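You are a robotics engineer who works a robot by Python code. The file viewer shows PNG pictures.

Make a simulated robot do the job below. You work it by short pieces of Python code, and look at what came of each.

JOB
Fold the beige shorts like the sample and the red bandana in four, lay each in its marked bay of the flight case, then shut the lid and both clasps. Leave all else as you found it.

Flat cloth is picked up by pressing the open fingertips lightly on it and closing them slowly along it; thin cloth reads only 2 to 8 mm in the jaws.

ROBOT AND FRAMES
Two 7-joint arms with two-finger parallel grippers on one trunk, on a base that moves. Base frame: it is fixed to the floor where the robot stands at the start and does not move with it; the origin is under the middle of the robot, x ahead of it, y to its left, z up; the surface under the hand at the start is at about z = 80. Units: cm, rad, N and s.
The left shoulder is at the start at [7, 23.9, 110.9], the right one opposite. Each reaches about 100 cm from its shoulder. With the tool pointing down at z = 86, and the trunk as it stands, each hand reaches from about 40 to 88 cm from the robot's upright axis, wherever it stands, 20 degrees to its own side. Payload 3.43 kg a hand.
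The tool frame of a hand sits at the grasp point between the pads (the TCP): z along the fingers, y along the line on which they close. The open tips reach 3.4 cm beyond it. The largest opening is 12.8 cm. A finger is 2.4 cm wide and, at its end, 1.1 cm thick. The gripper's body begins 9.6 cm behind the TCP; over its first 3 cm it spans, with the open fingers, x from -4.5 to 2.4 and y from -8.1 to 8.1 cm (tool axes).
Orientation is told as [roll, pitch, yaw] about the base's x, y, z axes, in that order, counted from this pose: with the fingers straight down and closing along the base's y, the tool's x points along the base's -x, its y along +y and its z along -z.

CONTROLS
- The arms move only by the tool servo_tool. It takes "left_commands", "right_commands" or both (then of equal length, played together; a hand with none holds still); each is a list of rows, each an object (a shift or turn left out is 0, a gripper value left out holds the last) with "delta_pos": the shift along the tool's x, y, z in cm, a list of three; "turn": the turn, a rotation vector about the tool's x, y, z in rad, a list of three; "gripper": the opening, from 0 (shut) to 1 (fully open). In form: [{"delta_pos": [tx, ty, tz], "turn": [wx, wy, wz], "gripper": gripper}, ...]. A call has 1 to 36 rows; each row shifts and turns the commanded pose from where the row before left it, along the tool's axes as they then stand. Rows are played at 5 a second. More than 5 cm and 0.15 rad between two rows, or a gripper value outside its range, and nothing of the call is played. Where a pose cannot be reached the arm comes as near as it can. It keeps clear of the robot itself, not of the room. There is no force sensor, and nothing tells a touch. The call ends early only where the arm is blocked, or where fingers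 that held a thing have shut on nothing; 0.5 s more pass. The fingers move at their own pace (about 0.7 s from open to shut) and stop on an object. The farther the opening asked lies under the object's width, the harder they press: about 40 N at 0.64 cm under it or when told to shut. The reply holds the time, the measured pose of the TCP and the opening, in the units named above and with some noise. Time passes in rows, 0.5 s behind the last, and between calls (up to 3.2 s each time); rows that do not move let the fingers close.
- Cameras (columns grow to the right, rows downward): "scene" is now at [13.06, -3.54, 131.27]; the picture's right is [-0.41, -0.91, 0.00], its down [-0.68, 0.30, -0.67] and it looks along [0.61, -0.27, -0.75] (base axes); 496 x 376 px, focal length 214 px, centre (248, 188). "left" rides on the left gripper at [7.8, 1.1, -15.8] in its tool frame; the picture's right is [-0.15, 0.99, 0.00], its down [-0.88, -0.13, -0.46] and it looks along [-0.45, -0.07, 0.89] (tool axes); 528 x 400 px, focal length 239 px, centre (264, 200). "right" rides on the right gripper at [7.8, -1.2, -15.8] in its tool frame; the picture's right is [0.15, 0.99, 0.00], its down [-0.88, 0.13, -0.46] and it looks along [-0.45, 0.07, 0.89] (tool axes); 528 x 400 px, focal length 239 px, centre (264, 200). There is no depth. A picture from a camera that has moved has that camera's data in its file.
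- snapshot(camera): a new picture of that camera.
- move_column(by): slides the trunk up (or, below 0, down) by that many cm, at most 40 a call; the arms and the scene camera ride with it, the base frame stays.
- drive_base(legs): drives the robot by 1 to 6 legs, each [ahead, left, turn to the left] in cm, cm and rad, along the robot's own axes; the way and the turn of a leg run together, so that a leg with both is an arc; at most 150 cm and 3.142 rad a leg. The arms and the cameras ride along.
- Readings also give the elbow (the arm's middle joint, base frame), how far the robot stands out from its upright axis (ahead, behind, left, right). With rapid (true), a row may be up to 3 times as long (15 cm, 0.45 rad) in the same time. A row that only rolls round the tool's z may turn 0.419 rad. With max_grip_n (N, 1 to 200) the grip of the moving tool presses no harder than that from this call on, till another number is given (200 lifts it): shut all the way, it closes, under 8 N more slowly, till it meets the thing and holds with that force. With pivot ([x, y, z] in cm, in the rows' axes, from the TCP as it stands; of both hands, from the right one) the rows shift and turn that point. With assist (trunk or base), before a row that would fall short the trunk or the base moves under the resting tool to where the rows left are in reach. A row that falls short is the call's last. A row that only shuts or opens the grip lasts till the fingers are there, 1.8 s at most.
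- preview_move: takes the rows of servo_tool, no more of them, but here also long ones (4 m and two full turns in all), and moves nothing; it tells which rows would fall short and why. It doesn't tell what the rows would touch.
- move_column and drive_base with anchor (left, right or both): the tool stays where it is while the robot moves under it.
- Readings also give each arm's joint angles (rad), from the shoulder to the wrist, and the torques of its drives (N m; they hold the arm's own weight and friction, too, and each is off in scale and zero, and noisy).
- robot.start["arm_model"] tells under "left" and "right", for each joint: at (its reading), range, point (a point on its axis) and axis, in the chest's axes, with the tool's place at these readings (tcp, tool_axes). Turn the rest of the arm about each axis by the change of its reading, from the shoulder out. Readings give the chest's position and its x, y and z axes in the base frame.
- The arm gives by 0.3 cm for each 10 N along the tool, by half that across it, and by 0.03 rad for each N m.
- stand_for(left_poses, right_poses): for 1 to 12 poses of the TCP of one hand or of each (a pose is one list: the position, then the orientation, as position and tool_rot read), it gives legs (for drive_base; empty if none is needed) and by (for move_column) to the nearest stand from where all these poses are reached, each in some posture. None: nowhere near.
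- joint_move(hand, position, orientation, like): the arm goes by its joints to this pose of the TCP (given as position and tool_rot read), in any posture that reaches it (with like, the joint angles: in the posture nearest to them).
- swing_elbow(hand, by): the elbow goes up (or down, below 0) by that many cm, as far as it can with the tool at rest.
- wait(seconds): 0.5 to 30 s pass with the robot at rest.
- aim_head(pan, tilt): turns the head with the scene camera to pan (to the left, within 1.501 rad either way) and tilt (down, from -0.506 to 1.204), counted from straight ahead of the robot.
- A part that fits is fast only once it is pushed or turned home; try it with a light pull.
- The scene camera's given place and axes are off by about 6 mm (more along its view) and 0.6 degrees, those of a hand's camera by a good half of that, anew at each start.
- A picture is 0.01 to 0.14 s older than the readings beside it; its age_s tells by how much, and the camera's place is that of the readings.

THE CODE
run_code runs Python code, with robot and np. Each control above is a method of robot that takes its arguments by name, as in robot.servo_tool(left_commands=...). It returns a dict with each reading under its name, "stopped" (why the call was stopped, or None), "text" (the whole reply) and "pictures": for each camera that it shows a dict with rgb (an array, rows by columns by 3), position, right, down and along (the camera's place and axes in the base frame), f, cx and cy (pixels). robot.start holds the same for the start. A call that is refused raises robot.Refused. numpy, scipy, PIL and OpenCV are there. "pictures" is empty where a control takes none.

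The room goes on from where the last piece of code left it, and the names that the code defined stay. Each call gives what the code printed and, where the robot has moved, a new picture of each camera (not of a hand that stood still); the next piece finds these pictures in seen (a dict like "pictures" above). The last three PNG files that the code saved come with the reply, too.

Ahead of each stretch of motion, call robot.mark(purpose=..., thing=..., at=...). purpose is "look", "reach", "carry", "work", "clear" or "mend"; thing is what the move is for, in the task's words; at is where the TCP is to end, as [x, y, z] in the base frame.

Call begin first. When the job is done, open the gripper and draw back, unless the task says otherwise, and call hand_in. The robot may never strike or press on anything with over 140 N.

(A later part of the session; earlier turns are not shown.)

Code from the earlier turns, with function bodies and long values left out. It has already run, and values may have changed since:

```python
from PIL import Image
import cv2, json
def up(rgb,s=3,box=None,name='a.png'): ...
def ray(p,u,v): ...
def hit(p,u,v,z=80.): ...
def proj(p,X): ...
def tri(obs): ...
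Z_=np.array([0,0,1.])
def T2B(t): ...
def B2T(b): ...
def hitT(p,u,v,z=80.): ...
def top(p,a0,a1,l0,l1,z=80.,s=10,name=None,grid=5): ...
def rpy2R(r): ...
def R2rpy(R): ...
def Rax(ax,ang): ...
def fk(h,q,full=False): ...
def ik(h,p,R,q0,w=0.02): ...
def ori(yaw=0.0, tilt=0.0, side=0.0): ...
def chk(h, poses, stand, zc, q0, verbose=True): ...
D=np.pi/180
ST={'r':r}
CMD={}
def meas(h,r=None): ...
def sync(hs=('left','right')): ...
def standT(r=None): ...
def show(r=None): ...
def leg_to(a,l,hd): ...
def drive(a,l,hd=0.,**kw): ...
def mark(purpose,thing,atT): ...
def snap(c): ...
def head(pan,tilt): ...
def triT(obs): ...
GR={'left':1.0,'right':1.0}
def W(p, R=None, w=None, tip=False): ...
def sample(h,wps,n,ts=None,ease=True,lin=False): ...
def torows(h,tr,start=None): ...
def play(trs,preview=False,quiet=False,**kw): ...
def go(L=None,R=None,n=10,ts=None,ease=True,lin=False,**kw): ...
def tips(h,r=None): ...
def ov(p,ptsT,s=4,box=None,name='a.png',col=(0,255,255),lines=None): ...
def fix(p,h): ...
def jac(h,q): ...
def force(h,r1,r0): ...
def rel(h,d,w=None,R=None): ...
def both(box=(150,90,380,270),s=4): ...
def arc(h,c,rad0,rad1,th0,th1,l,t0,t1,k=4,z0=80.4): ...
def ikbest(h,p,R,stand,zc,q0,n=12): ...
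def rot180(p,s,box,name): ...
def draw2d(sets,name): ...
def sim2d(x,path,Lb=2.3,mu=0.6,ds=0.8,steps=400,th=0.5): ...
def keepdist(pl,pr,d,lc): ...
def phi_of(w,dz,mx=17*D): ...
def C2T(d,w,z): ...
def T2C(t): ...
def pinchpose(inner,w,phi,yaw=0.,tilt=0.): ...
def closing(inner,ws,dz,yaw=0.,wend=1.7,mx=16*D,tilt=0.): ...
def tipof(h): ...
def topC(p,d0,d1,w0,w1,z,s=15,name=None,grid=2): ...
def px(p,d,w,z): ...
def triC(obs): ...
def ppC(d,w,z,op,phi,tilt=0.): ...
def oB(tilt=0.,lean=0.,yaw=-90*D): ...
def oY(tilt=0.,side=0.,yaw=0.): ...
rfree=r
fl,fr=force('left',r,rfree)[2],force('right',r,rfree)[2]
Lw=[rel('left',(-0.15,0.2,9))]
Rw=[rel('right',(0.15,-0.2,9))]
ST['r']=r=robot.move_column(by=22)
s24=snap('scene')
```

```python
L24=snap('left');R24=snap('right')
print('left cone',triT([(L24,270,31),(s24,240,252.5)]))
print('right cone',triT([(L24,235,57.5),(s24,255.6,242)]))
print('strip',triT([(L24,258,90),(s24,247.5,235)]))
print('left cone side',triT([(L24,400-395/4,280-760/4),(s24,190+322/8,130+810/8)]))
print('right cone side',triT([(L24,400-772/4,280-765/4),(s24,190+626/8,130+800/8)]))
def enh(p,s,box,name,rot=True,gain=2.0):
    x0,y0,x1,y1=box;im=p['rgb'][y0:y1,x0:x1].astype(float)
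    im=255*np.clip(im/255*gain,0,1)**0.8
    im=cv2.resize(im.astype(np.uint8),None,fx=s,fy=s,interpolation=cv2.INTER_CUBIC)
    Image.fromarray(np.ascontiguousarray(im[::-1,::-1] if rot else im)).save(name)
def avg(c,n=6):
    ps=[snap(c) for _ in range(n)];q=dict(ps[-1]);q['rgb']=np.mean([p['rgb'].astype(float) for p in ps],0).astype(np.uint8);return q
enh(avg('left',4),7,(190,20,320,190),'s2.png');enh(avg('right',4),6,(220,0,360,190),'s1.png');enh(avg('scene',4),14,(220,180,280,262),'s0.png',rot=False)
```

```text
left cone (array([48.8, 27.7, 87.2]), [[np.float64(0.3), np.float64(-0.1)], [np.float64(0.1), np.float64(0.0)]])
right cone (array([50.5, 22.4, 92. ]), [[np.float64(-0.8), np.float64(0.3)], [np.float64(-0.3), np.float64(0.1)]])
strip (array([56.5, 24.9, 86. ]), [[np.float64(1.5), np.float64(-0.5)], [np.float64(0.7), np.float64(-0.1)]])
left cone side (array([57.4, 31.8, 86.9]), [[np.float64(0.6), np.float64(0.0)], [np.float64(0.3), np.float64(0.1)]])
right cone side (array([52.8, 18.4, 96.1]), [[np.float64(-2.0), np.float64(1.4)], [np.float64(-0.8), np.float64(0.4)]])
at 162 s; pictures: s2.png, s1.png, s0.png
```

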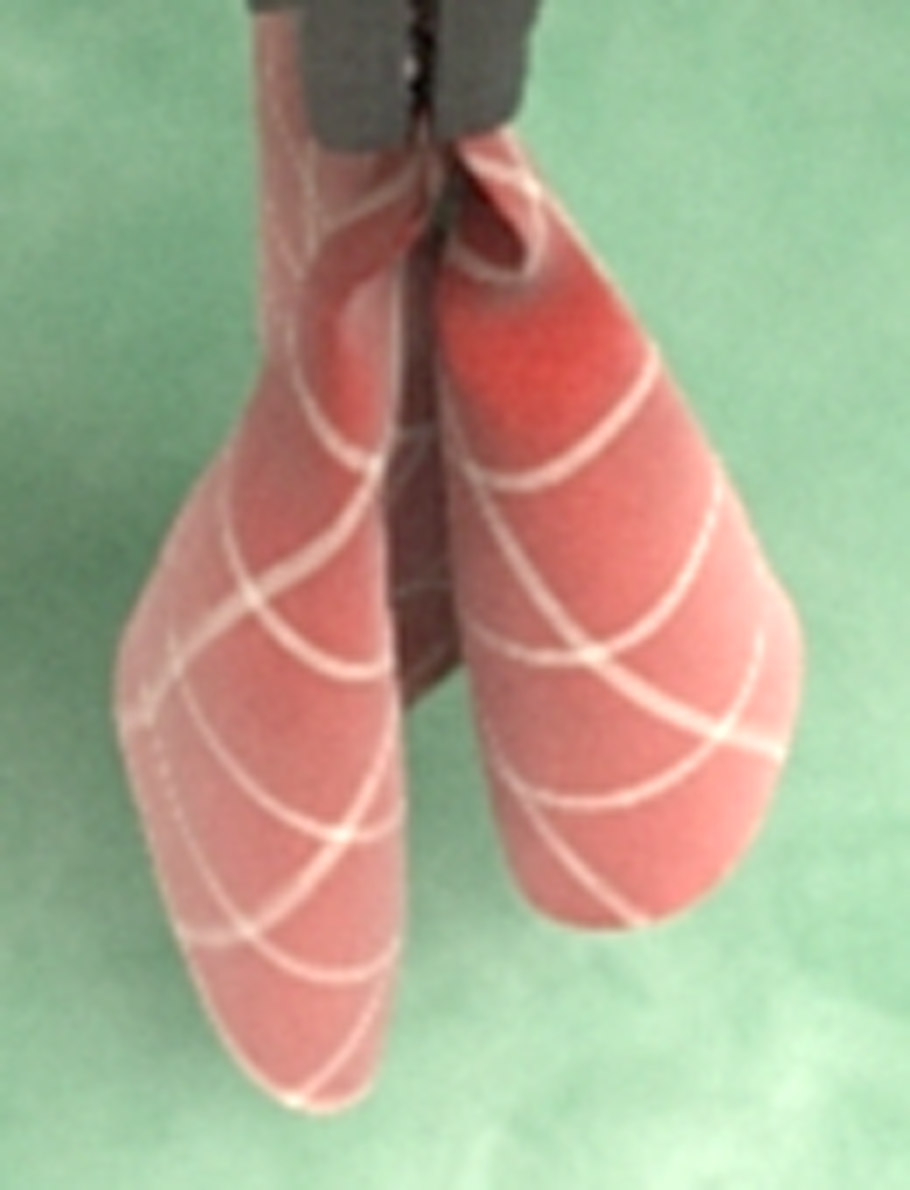

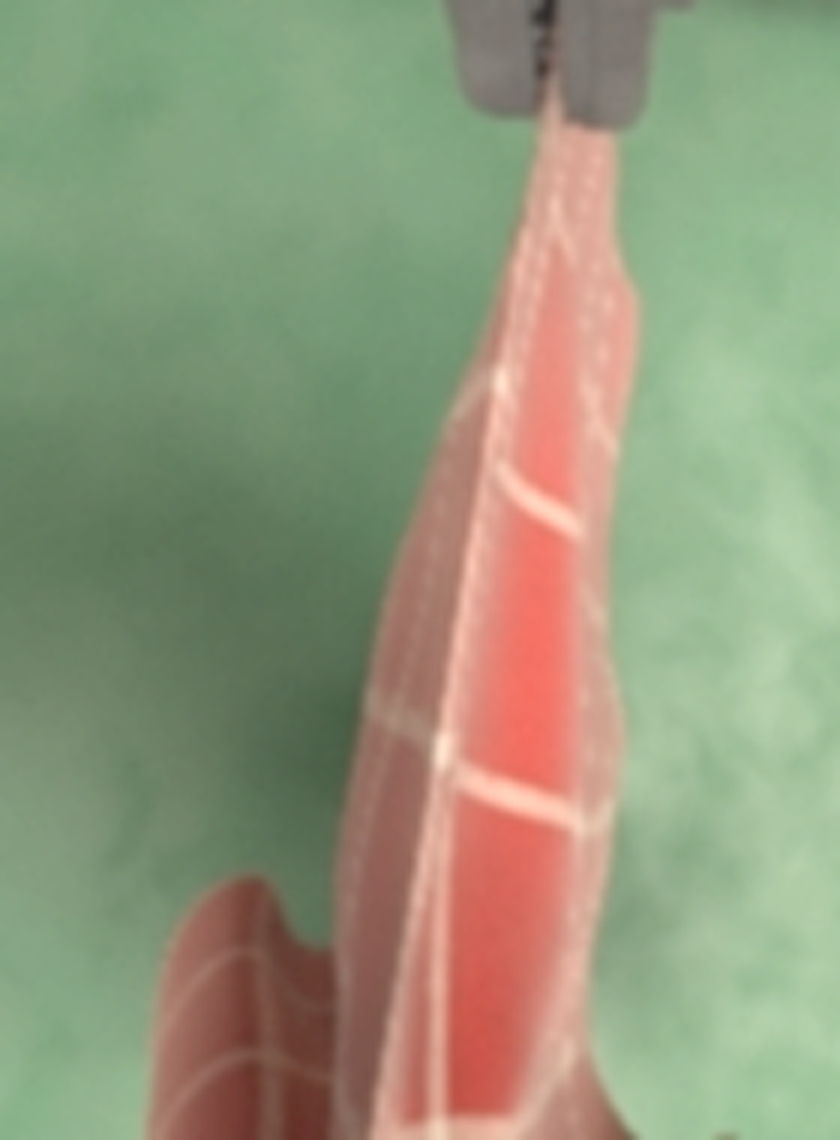

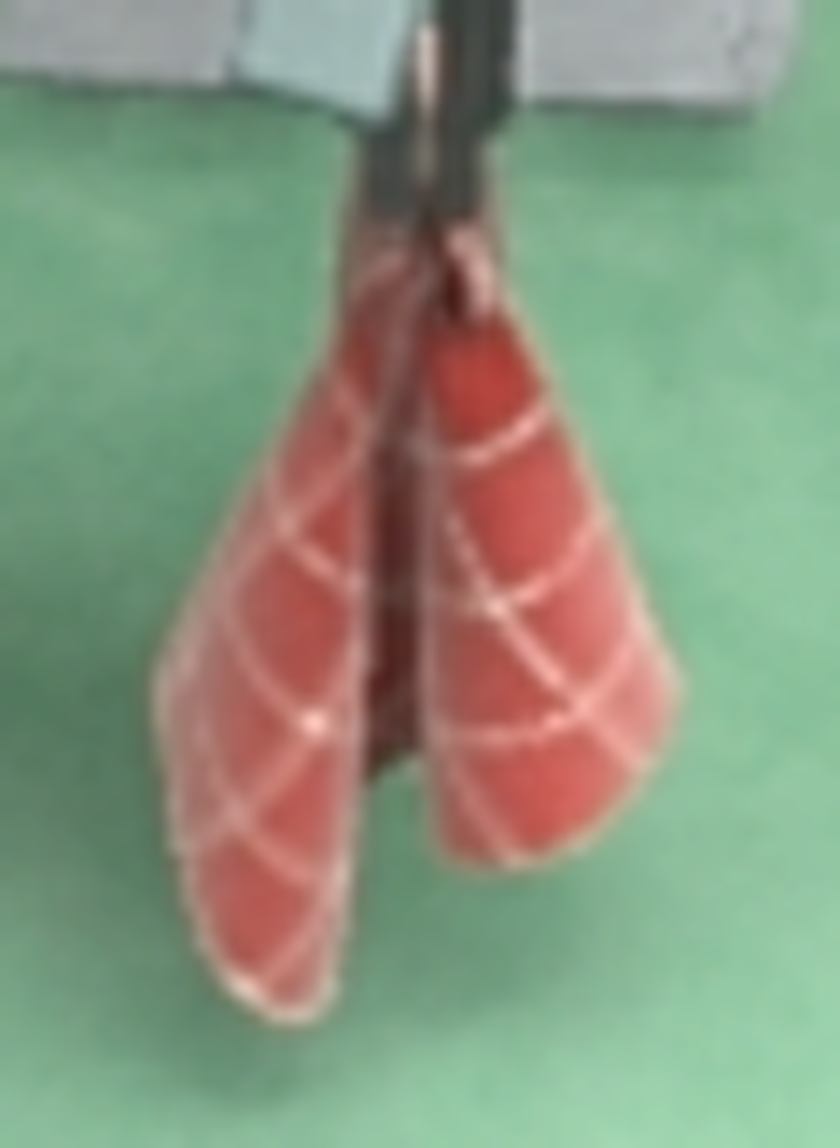

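```python
import inspect
p=snap('scene')
up(p['rgb'],2,'s.png') if False else None
```

```text
at 162 s; pictures: none, as the robot has not moved
```

```python
ps=snap('scene'); pl=snap('left'); pr=snap('right')
up(ps['rgb'],3,None,'s.png'); up(pl['rgb'],2,None,'l.png'); up(pr['rgb'],2,None,'r.png')
show()
```

```text
t 161.2 stopped None stand [1.8910e+00 2.4153e+01 2.0000e-02] chest z 139.96
  left [ 56.46  24.63 114.38] tip [ 57.23  24.65 111.07] w 0.18   meas-cmd [0. 0. 0.] rot [0. 0. 0.]
     q [1.395, 0.29, -1.431, 1.972, 1.215, -1.735, 1.6] tau [28.23, -0.59, 9.37, -0.08, 0.16, -0.02, 0.21] elb [ 49.  58. 133.]
  right [ 72.64  24.71 114.18] tip [ 72.4   24.69 110.79] w 0.21   meas-cmd [0. 0. 0.] rot [0. 0. 0.]
     q [1.545, 0.133, -1.578, 1.096, -1.538, 1.588, -2.159] tau [32.95, 0.17, 9.43, 1.82, 0.1, -0.25, -0.02] elb [ 52.  -1. 139.]
at 162 s; pictures: s.png, l.png, r.png
```

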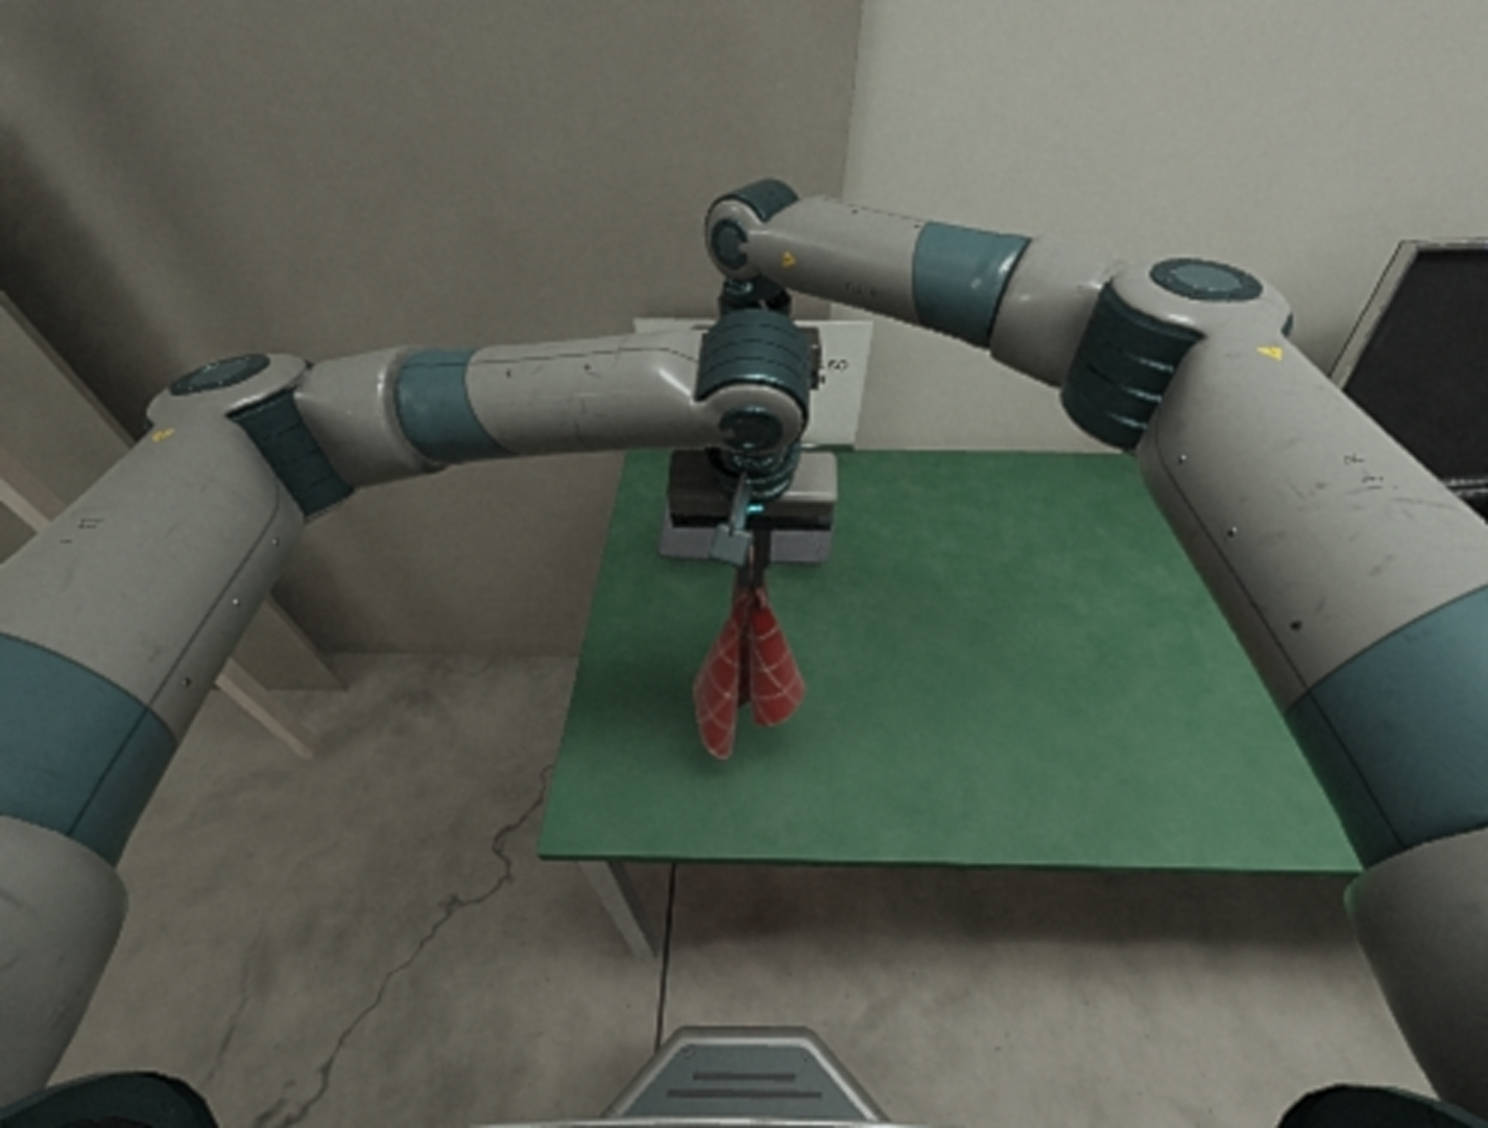

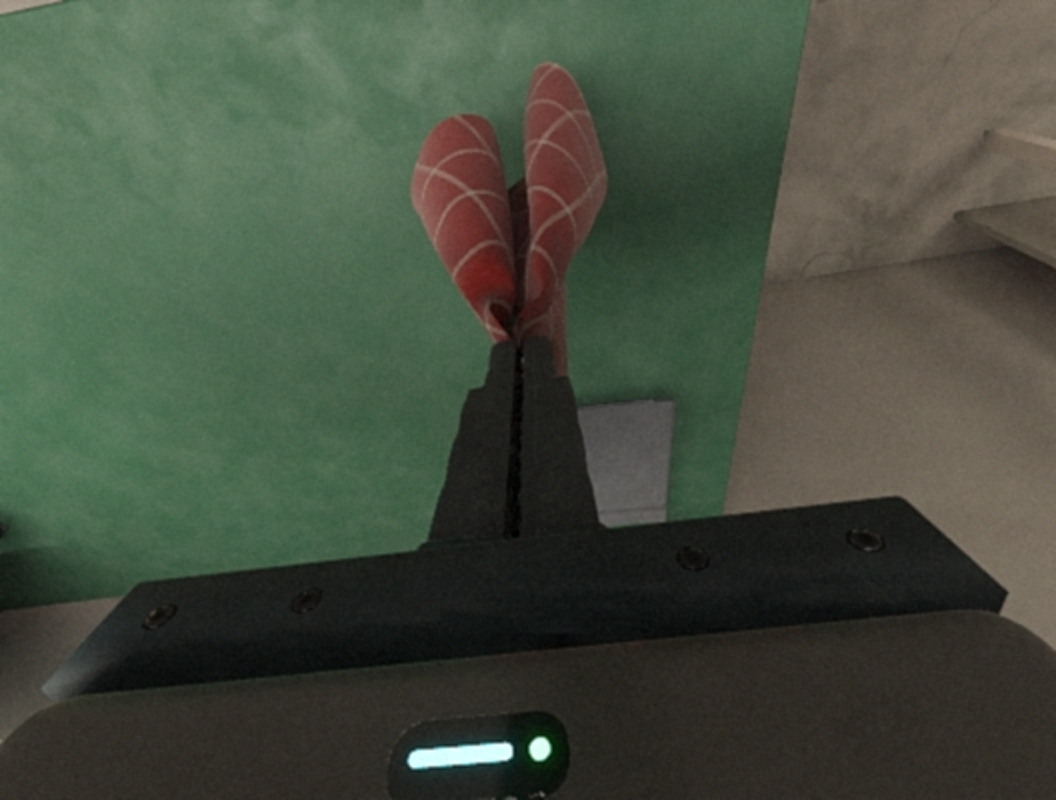

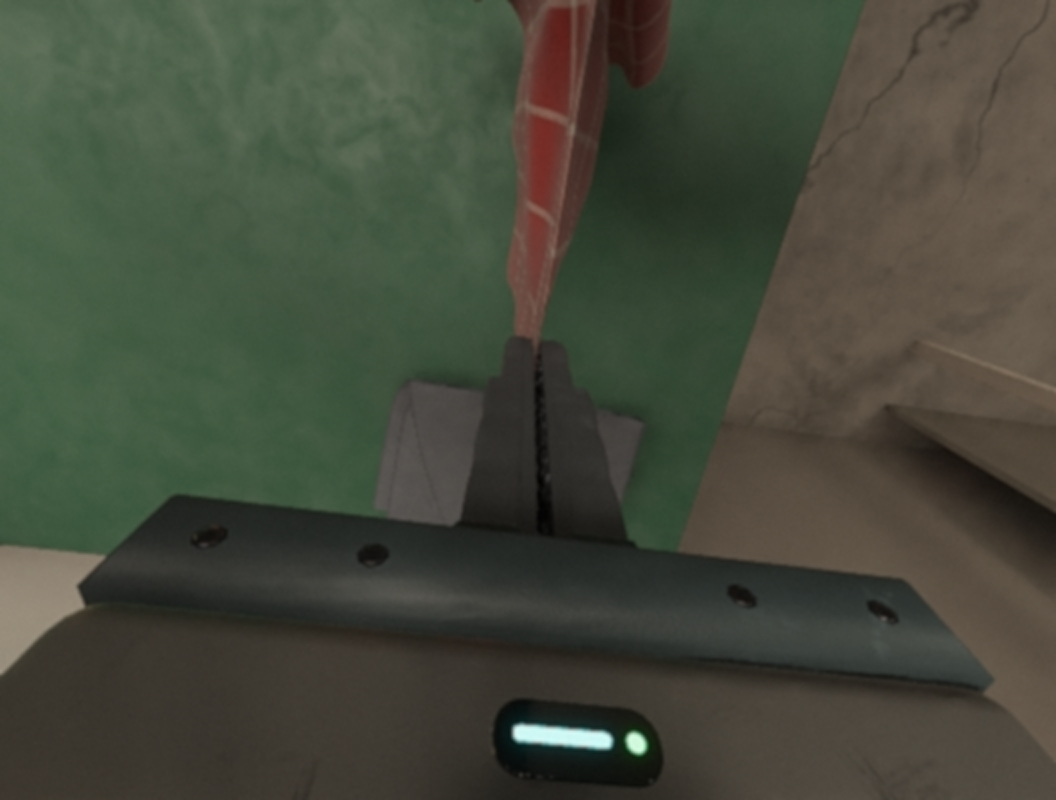

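```python
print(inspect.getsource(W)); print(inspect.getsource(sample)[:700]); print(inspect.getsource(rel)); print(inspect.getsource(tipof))
am=robot.start['arm_model']
for h in('left','right'):
    print(h,[j['range'] for j in am[h]['joints']] if 'joints' in am[h] else am[h])
r=ST['r'];ql=r['left_joint angles'];qr=r['right_joint angles']
def P(tip,R): return (np.array(tip,float)-3.4*R[:,2],R)
for stand,zc in(((1.9,24.15,0.02),140),((7,12,0),140),((7,12,0),133)):
    print('stand',stand,zc)
    chk('left',[P((57.2,24.65,111.1),oY(13*D)),P((57.2,16,99.5),oY(13*D,5*D)),P((57.2,-2.5,81.5),oY(13*D,10*D))],stand,zc,ql)
    chk('right',[P((72.4,24.7,110.8),oY(-4*D)),P((72.4,16,99.5),oY(-4*D,15*D)),P((72.4,-2.5,81.5),oY(-4*D,40*D))],stand,zc,qr)
```

```text
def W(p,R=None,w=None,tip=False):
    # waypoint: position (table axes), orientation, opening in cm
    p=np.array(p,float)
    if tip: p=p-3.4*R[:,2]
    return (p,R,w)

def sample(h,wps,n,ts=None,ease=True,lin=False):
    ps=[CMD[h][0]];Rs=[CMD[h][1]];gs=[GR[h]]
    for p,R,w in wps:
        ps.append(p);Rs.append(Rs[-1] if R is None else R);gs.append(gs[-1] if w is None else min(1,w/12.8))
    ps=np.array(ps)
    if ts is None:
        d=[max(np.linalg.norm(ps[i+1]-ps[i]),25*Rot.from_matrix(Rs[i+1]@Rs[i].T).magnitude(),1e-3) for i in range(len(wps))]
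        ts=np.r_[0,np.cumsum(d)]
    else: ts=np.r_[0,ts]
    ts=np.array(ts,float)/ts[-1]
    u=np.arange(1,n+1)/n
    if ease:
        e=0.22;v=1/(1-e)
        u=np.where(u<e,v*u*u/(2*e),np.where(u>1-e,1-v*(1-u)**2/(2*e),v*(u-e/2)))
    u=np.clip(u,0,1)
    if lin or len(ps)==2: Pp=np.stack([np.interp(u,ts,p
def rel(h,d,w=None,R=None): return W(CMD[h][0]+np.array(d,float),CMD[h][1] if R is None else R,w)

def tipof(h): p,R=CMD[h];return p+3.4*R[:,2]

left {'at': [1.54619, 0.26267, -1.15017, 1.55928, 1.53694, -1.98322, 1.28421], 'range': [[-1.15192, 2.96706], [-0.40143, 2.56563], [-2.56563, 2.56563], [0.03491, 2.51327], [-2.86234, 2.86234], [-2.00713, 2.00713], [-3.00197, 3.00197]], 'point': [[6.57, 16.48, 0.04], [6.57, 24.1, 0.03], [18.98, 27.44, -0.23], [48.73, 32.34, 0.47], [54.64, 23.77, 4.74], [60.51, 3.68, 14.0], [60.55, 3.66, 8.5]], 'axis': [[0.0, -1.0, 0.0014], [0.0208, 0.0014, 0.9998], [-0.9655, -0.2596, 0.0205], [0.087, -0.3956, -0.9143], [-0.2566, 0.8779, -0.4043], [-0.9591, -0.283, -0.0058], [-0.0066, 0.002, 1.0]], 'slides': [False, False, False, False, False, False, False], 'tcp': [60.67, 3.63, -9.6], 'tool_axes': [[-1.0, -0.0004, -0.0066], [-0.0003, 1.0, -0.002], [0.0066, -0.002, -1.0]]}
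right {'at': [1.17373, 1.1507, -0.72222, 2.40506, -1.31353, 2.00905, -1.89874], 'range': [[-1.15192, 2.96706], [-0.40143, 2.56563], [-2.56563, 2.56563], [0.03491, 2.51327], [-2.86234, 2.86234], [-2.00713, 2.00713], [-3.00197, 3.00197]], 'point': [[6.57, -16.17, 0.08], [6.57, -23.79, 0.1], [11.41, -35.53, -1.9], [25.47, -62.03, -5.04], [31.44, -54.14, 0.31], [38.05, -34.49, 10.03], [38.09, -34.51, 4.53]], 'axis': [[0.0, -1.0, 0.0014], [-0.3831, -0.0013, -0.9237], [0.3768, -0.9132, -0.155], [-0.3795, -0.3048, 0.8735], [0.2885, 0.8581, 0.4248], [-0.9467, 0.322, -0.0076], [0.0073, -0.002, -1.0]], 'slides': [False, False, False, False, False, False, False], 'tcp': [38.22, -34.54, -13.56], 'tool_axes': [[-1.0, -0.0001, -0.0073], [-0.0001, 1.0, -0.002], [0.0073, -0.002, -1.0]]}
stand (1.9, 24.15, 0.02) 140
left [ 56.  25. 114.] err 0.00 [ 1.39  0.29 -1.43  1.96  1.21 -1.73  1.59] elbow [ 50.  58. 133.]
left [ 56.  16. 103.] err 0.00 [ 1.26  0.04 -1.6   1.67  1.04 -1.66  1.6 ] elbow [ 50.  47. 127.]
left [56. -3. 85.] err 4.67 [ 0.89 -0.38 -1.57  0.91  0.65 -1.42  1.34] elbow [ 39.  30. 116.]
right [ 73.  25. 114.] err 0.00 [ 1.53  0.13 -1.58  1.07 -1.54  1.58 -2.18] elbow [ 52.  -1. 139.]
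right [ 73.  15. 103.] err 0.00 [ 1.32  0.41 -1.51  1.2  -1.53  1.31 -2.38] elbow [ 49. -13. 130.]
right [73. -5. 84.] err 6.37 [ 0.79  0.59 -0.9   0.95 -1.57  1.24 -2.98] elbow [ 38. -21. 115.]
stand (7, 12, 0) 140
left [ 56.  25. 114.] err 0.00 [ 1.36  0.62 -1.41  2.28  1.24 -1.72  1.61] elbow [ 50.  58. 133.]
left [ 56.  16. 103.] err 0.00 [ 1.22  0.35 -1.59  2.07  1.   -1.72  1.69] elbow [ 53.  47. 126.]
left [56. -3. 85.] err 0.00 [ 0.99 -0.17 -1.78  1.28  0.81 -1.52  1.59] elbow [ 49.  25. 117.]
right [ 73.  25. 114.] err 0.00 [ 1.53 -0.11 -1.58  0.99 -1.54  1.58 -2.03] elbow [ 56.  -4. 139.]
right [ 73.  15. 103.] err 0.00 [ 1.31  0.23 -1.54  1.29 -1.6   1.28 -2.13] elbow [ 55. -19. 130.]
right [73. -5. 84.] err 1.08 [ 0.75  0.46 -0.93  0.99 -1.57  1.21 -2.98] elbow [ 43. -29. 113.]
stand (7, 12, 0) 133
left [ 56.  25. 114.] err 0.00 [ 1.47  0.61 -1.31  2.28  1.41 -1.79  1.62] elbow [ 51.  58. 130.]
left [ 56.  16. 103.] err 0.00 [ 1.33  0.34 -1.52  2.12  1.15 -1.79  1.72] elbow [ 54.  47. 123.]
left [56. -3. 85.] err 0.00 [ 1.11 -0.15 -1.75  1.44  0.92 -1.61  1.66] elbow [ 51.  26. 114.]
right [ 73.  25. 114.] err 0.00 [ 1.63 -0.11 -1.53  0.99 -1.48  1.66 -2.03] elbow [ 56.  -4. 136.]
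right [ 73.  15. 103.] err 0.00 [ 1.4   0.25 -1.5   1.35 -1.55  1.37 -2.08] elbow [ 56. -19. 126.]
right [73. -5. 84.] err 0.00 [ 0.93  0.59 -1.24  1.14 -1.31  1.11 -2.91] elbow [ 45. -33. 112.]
at 162 s; pictures: none, as the robot has not moved
```

```python
ps=avg('scene',8); pl=avg('left',8); pr=avg('right',8)
enh(ps,10,(215,180,285,265),'s.png',rot=False,gain=1.8)
enh(pl,6,(190,20,320,200),'l.png',rot=True,gain=1.4)
enh(pr,6,(220,0,350,190),'r.png',rot=True,gain=1.4)
```

```text
at 162 s; pictures: s.png, l.png, r.png
```

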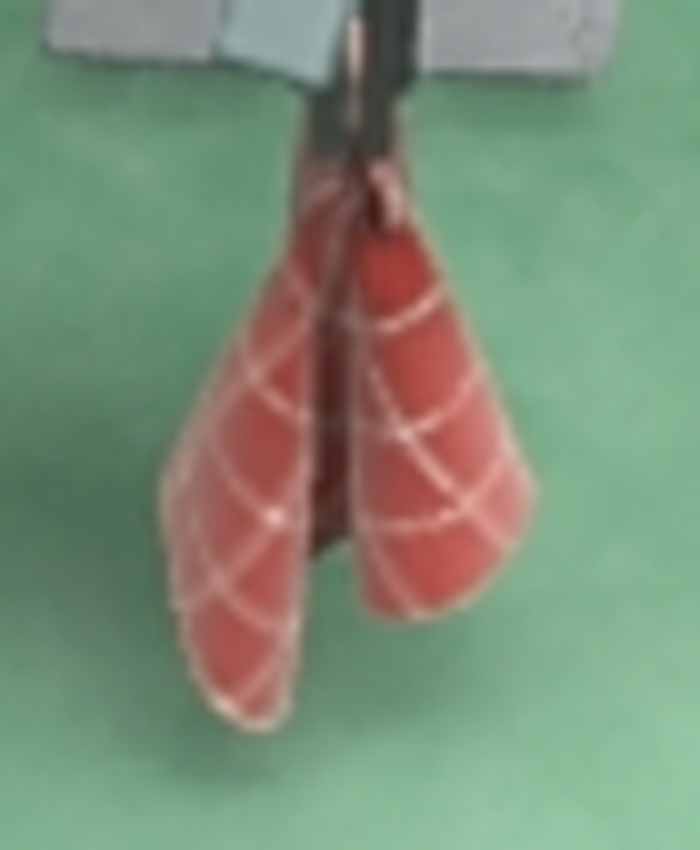

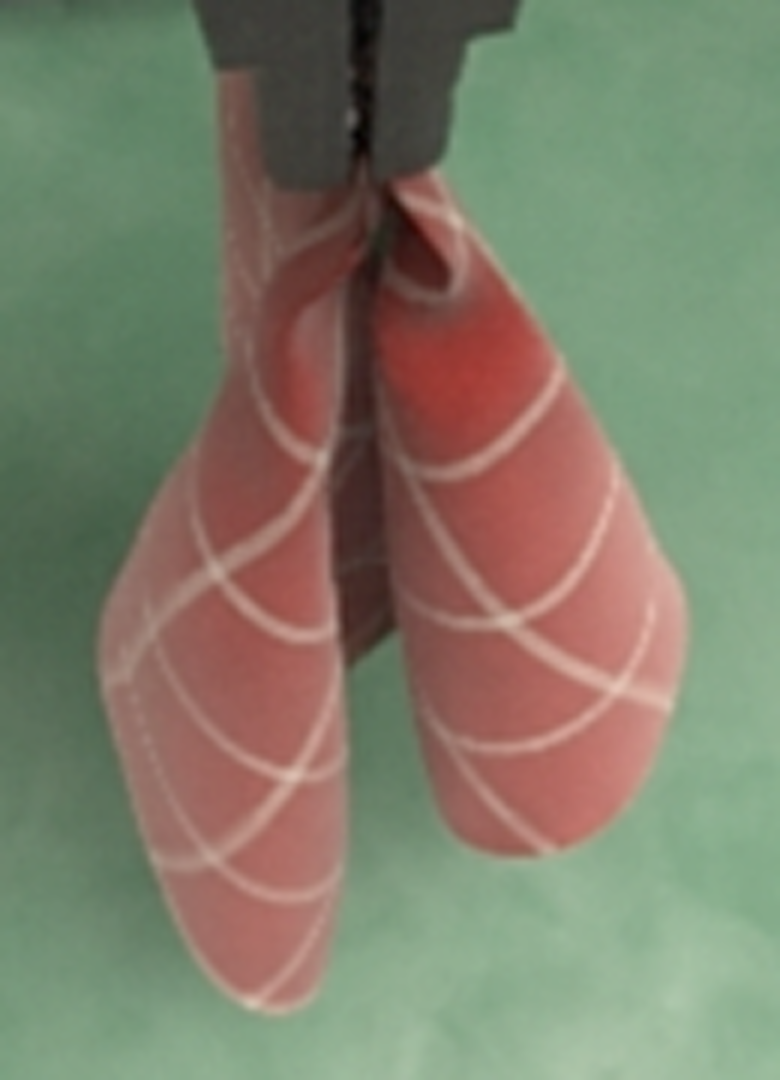

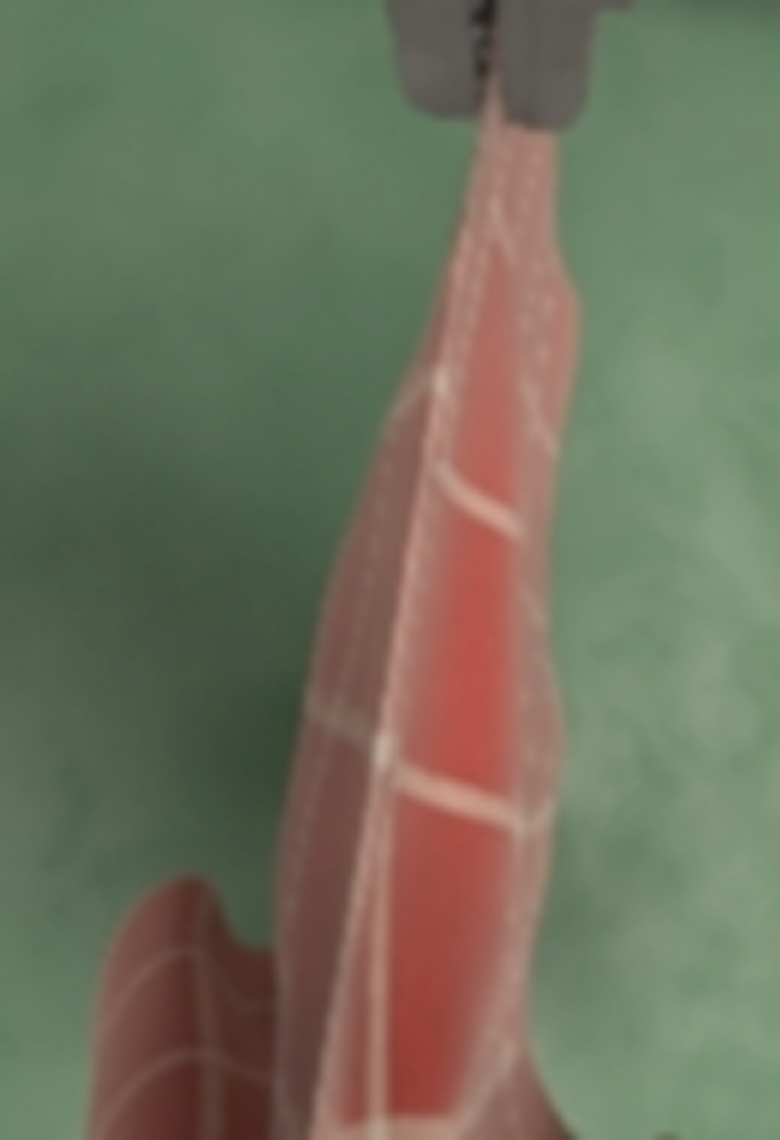

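```python
mark('mend','red bandana',(72.6,24.7,114.2))
drive(8,10,0.,anchor='both')
tl=tipof('left');tr_=tipof('right');print(tl,tr_)
L=[W((57.4,22.0,106.0),oY(13*D,1*D),tip=True),W((57.4,15.5,99.5),oY(13*D,4*D),tip=True),W((57.4,-1.2,83.2),oY(13*D,11*D),tip=True),W((57.4,-2.6,82.0),oY(13*D,12*D),tip=True)]
R=[W((72.5,22.0,105.7),oY(-4*D,4*D),tip=True),W((72.5,15.5,99.2),oY(-4*D,13*D),tip=True),W((72.5,-1.2,82.8),oY(-4*D,30*D),tip=True),W((72.5,-2.6,81.5),oY(-4*D,32*D),tip=True)]
ts=[5.7,14.9,38.3,40.5]
go(L,R,n=18,ts=ts,preview=True)
```

```text
t 166.0 stopped None stand [7.820e+00 9.771e+00 3.000e-03] chest z 139.97
  left [ 56.57  25.02 114.38] tip [ 57.32  25.01 111.06] w 0.18   meas-cmd [0. 0. 0.] rot [0. 0. 0.]
     q [1.346, 0.677, -1.377, 2.337, 1.25, -1.738, 1.592] tau [22.8, 2.14, 7.89, -0.07, 0.08, 0.11, 0.07] elb [ 50.  58. 133.]
  right [ 72.74  25.14 114.2 ] tip [ 72.49  25.14 110.81] w 0.21   meas-cmd [0. 0. 0.] rot [0. 0. 0.]
     q [1.541, -0.147, -1.574, 0.997, -1.534, 1.581, -1.997] tau [30.6, 0.42, 8.92, 1.48, -0.03, -0.21, 0.03] elb [ 57.  -4. 139.]
[ 57.31680124  25.00794811 111.0634459 ] [ 72.49102792  25.13659635 110.80880899]
rows 18 max step 3.07 turn 0.049
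every row is in reach
at 166 s; pictures: scene, right, left
```

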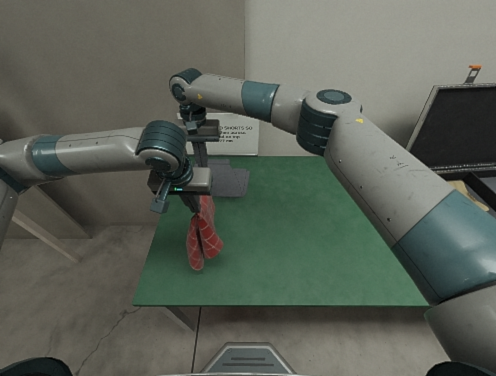

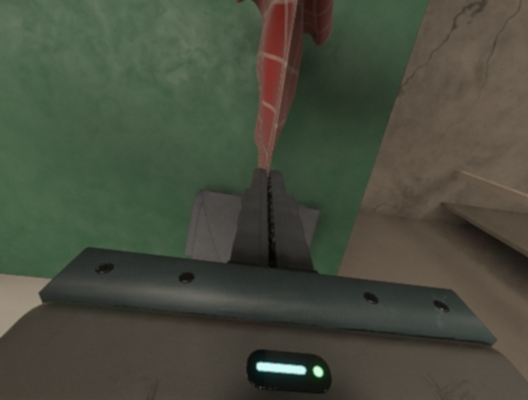

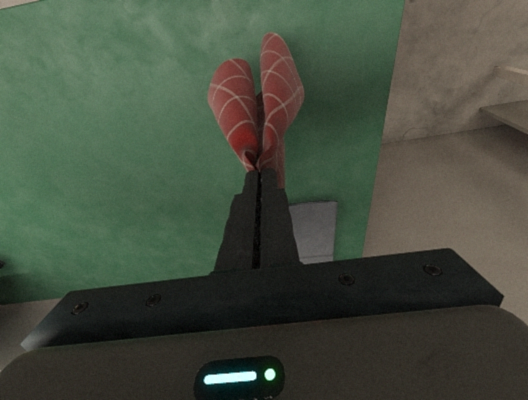

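```python
pp=avg('scene',6);enh(pp,10,(170,185,245,280),'s0.png',rot=False,gain=1.8)
mark('mend','red bandana',R[-1][0])
go(L,R,n=18,ts=ts)
ps=avg('scene',6); pl=avg('left',6); pr=avg('right',6)
enh(ps,7,(195,180,305,290),'s.png',rot=False,gain=1.6)
up(pr['rgb'][::-1,::-1].copy(),2,None,'r.png')
```

```text
rows 18 max step 3.07 turn 0.049
t 171.7 stopped None stand [7.813e+00 9.790e+00 3.000e-03] chest z 139.93
  left [56.6  -3.44 85.15] tip [57.35 -2.74 81.91] w 0.18   meas-cmd [-0.03 -0.15 -0.09] rot [0.001 0.004 0.003]
     q [0.97, -0.141, -1.747, 1.356, 0.778, -1.602, 1.6] tau [22.68, -6.33, 7.0, 2.06, -0.08, -0.21, 0.11] elb [ 49.  25. 116.]
  right [72.69 -4.55 84.32] tip [72.46 -2.75 81.44] w 0.21   meas-cmd [-0.05 -0.15 -0.06] rot [ 0.    -0.001 -0.   ]
     q [0.953, 0.522, -1.405, 1.108, -1.403, 0.998, -2.815] tau [27.03, 4.97, 8.31, 4.61, 0.49, -0.36, 0.0] elb [ 47. -32. 118.]
at 172 s; pictures: scene, right, left, s0.png, s.png, r.png
```

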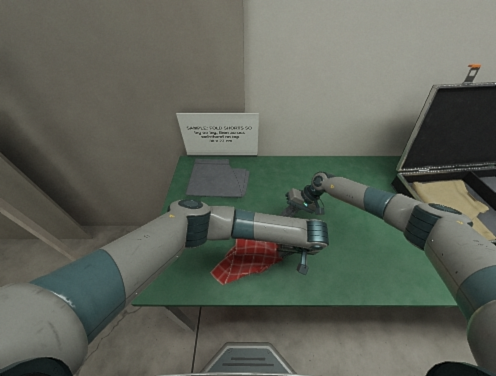

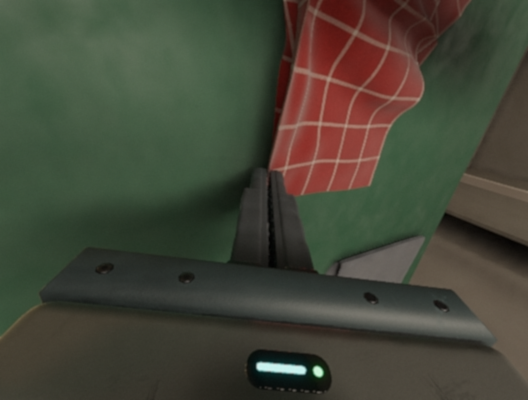

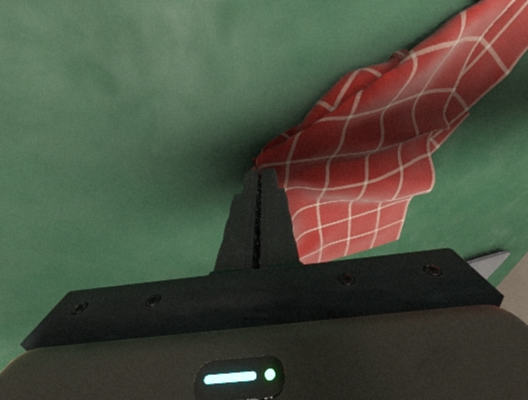

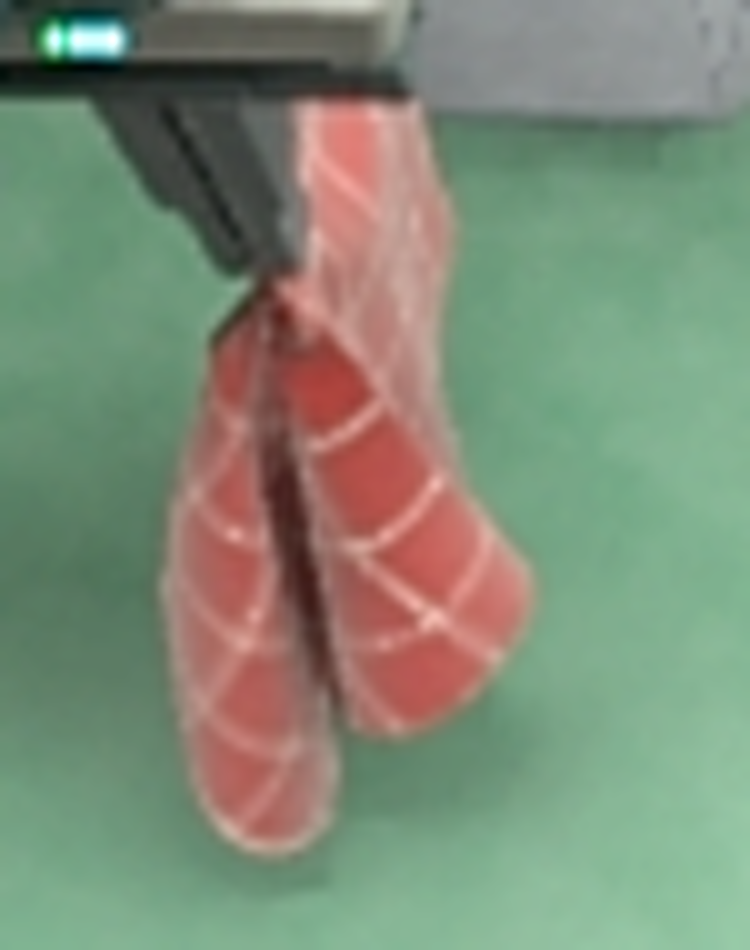

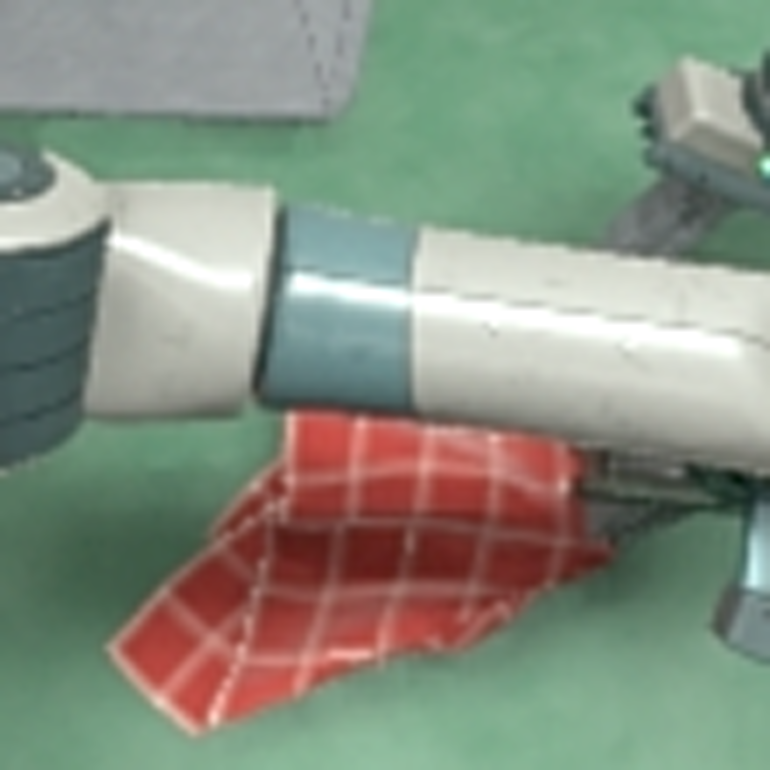

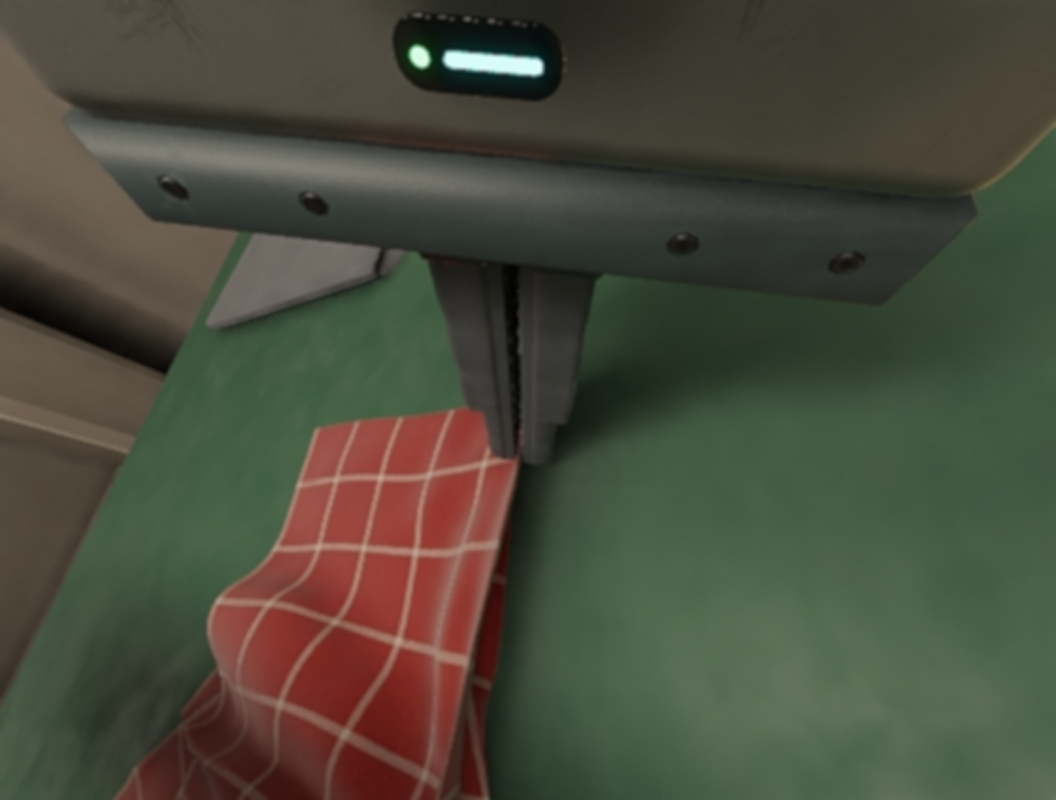

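```python
pr=avg('right',12);pl=avg('left',12)
enh(pr,8,(280,130,420,210),'r.png',rot=True,gain=1.5)
enh(pl,7,(290,160,450,280),'l.png',rot=True,gain=1.5)
a=top(fix(pr,'right'),50,80,-8,28,z=80.4,s=18,grid=2);b=top(fix(pl,'left'),50,80,-8,28,z=80.4,s=18,grid=2)
Image.fromarray(np.hstack([a,b])).save('t.png')
```

```text
at 172 s; pictures: r.png, l.png, t.png
```

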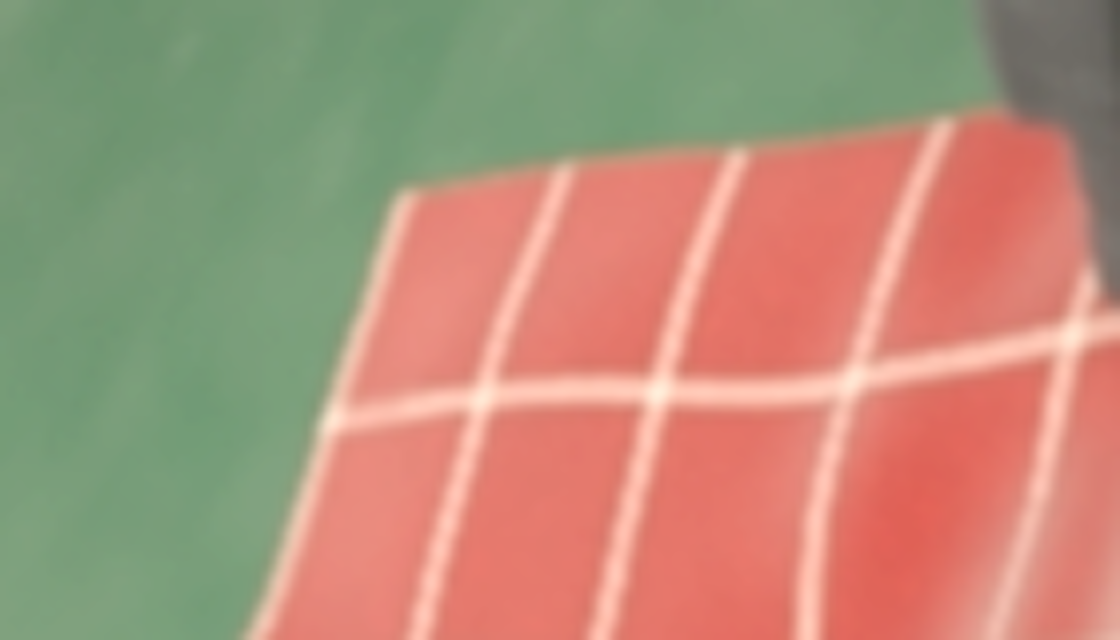

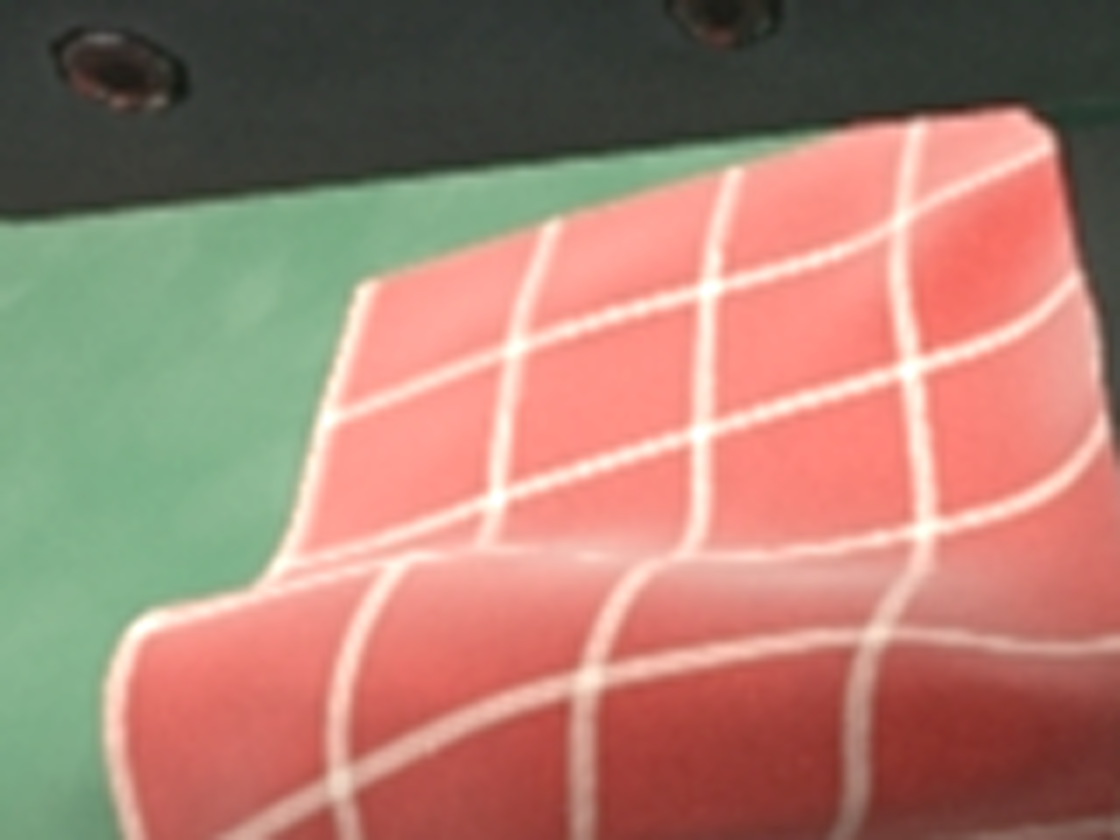

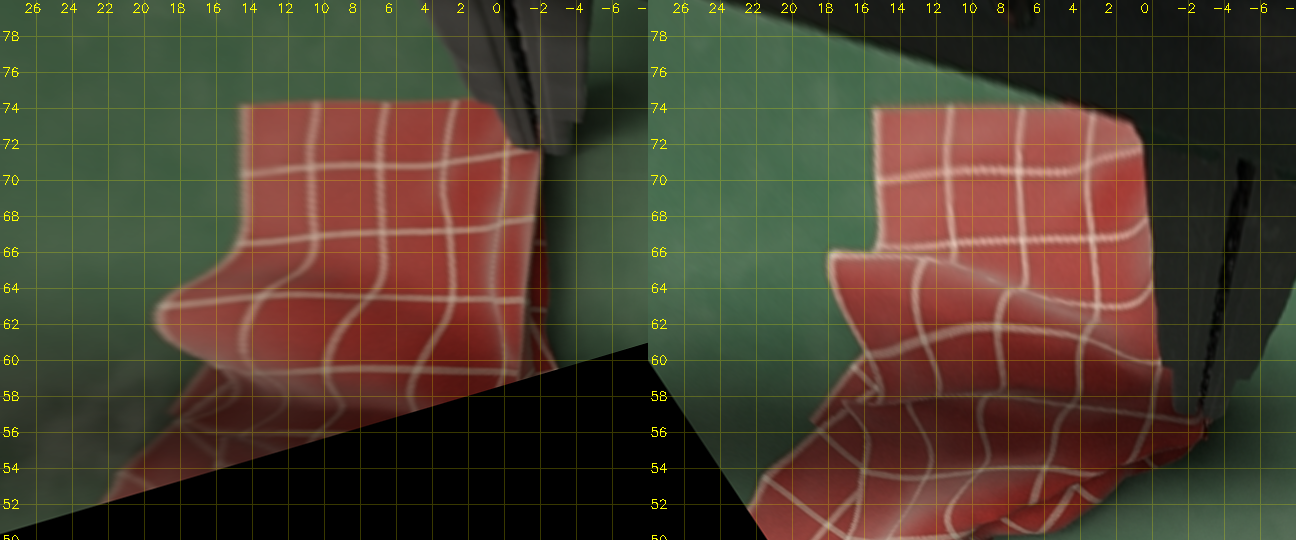

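```python
def arcpts(c,rad,angs,zs): return [(c[0]+rad*np.cos(t),c[1]+rad*np.sin(t),z) for t,z in zip(angs,zs)]
L=[W((57.0,-3.0,83.0),oY(13*D,12*D),2.0,tip=True),
   W((56.6,-2.0,88.5),oY(13*D,8*D,-8*D),3.0,tip=True),
   W((60.8,8.8,91.5),Rax([0,0,1],-45*D)@oY(7*D,0),4.5,tip=True),
   W((72.6,13.2,88.5),oB(0,0),5.5,tip=True)]
R=[W((72.5,-3.2,82.5),oY(-4*D,32*D),2.0,tip=True),
   W((72.6,-4.6,87.5),oY(-4*D,24*D,-8*D),3.0,tip=True),
   W((72.8,-3.8,90.5),Rax([0,0,1],-45*D)@oY(-7*D,8*D),4.5,tip=True),
   W((72.6,-2.6,88.5),oB(0,8*D),5.5,tip=True)]
ts=[2.2,5.5,12,19.5]
go(L,R,n=21,ts=ts,preview=True)
```

```text
rows 21 max step 2.95 turn 0.126
every row is in reach
at 172 s; pictures: scene
```

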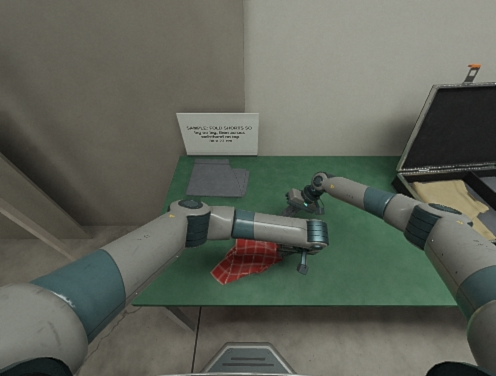

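```python
mark('mend','red bandana',L[-1][0])
g0=dict(GR);GR['left']=GR['right']=2.0/12.8
tl=sample('left',L,20,ts);tr_=sample('right',R,20,ts)
GR.update(g0)
tl=[(CMD['left'][0],CMD['left'][1],2.0/12.8)]+tl;tr_=[(CMD['right'][0],CMD['right'][1],2.0/12.8)]+tr_
play({'left':tl,'right':tr_})
pr=avg('right',8);pl=avg('left',8)
a=top(fix(pr,'right'),50,80,-10,26,z=80.4,s=18,grid=2);b=top(fix(pl,'left'),50,80,-10,26,z=80.4,s=18,grid=2)
Image.fromarray(np.hstack([a,b])).save('t.png')
enh(pl,4,(130,40,430,260),'l.png',rot=False,gain=1.3);enh(pr,4,(130,40,430,260),'r.png',rot=False,gain=1.3)
```

```text
rows 21 max step 3.12 turn 0.133
t 176.9 stopped None stand [7.813e+00 9.790e+00 3.000e-03] chest z 139.89
  left [72.53 13.11 91.89] tip [72.54 13.11 88.49] w 5.52   meas-cmd [-0.07 -0.09 -0.01] rot [ 0.    -0.002  0.004]
     q [1.279, 0.225, -1.766, 1.293, 1.351, -1.246, -0.438] tau [31.12, -0.11, 8.05, 0.13, 0.11, 0.07, 0.02] elb [ 55.  40. 127.]
  right [72.57 -3.27 91.82] tip [72.56 -2.79 88.45] w 5.52   meas-cmd [-0.03 -0.2  -0.05] rot [0.003 0.003 0.001]
     q [1.157, 0.499, -1.553, 1.424, -1.824, 1.225, -0.632] tau [27.73, 2.07, 9.64, 3.89, 0.22, -0.29, -0.07] elb [ 51. -32. 124.]
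at 177 s; pictures: scene, right, left, t.png, l.png, r.png
```

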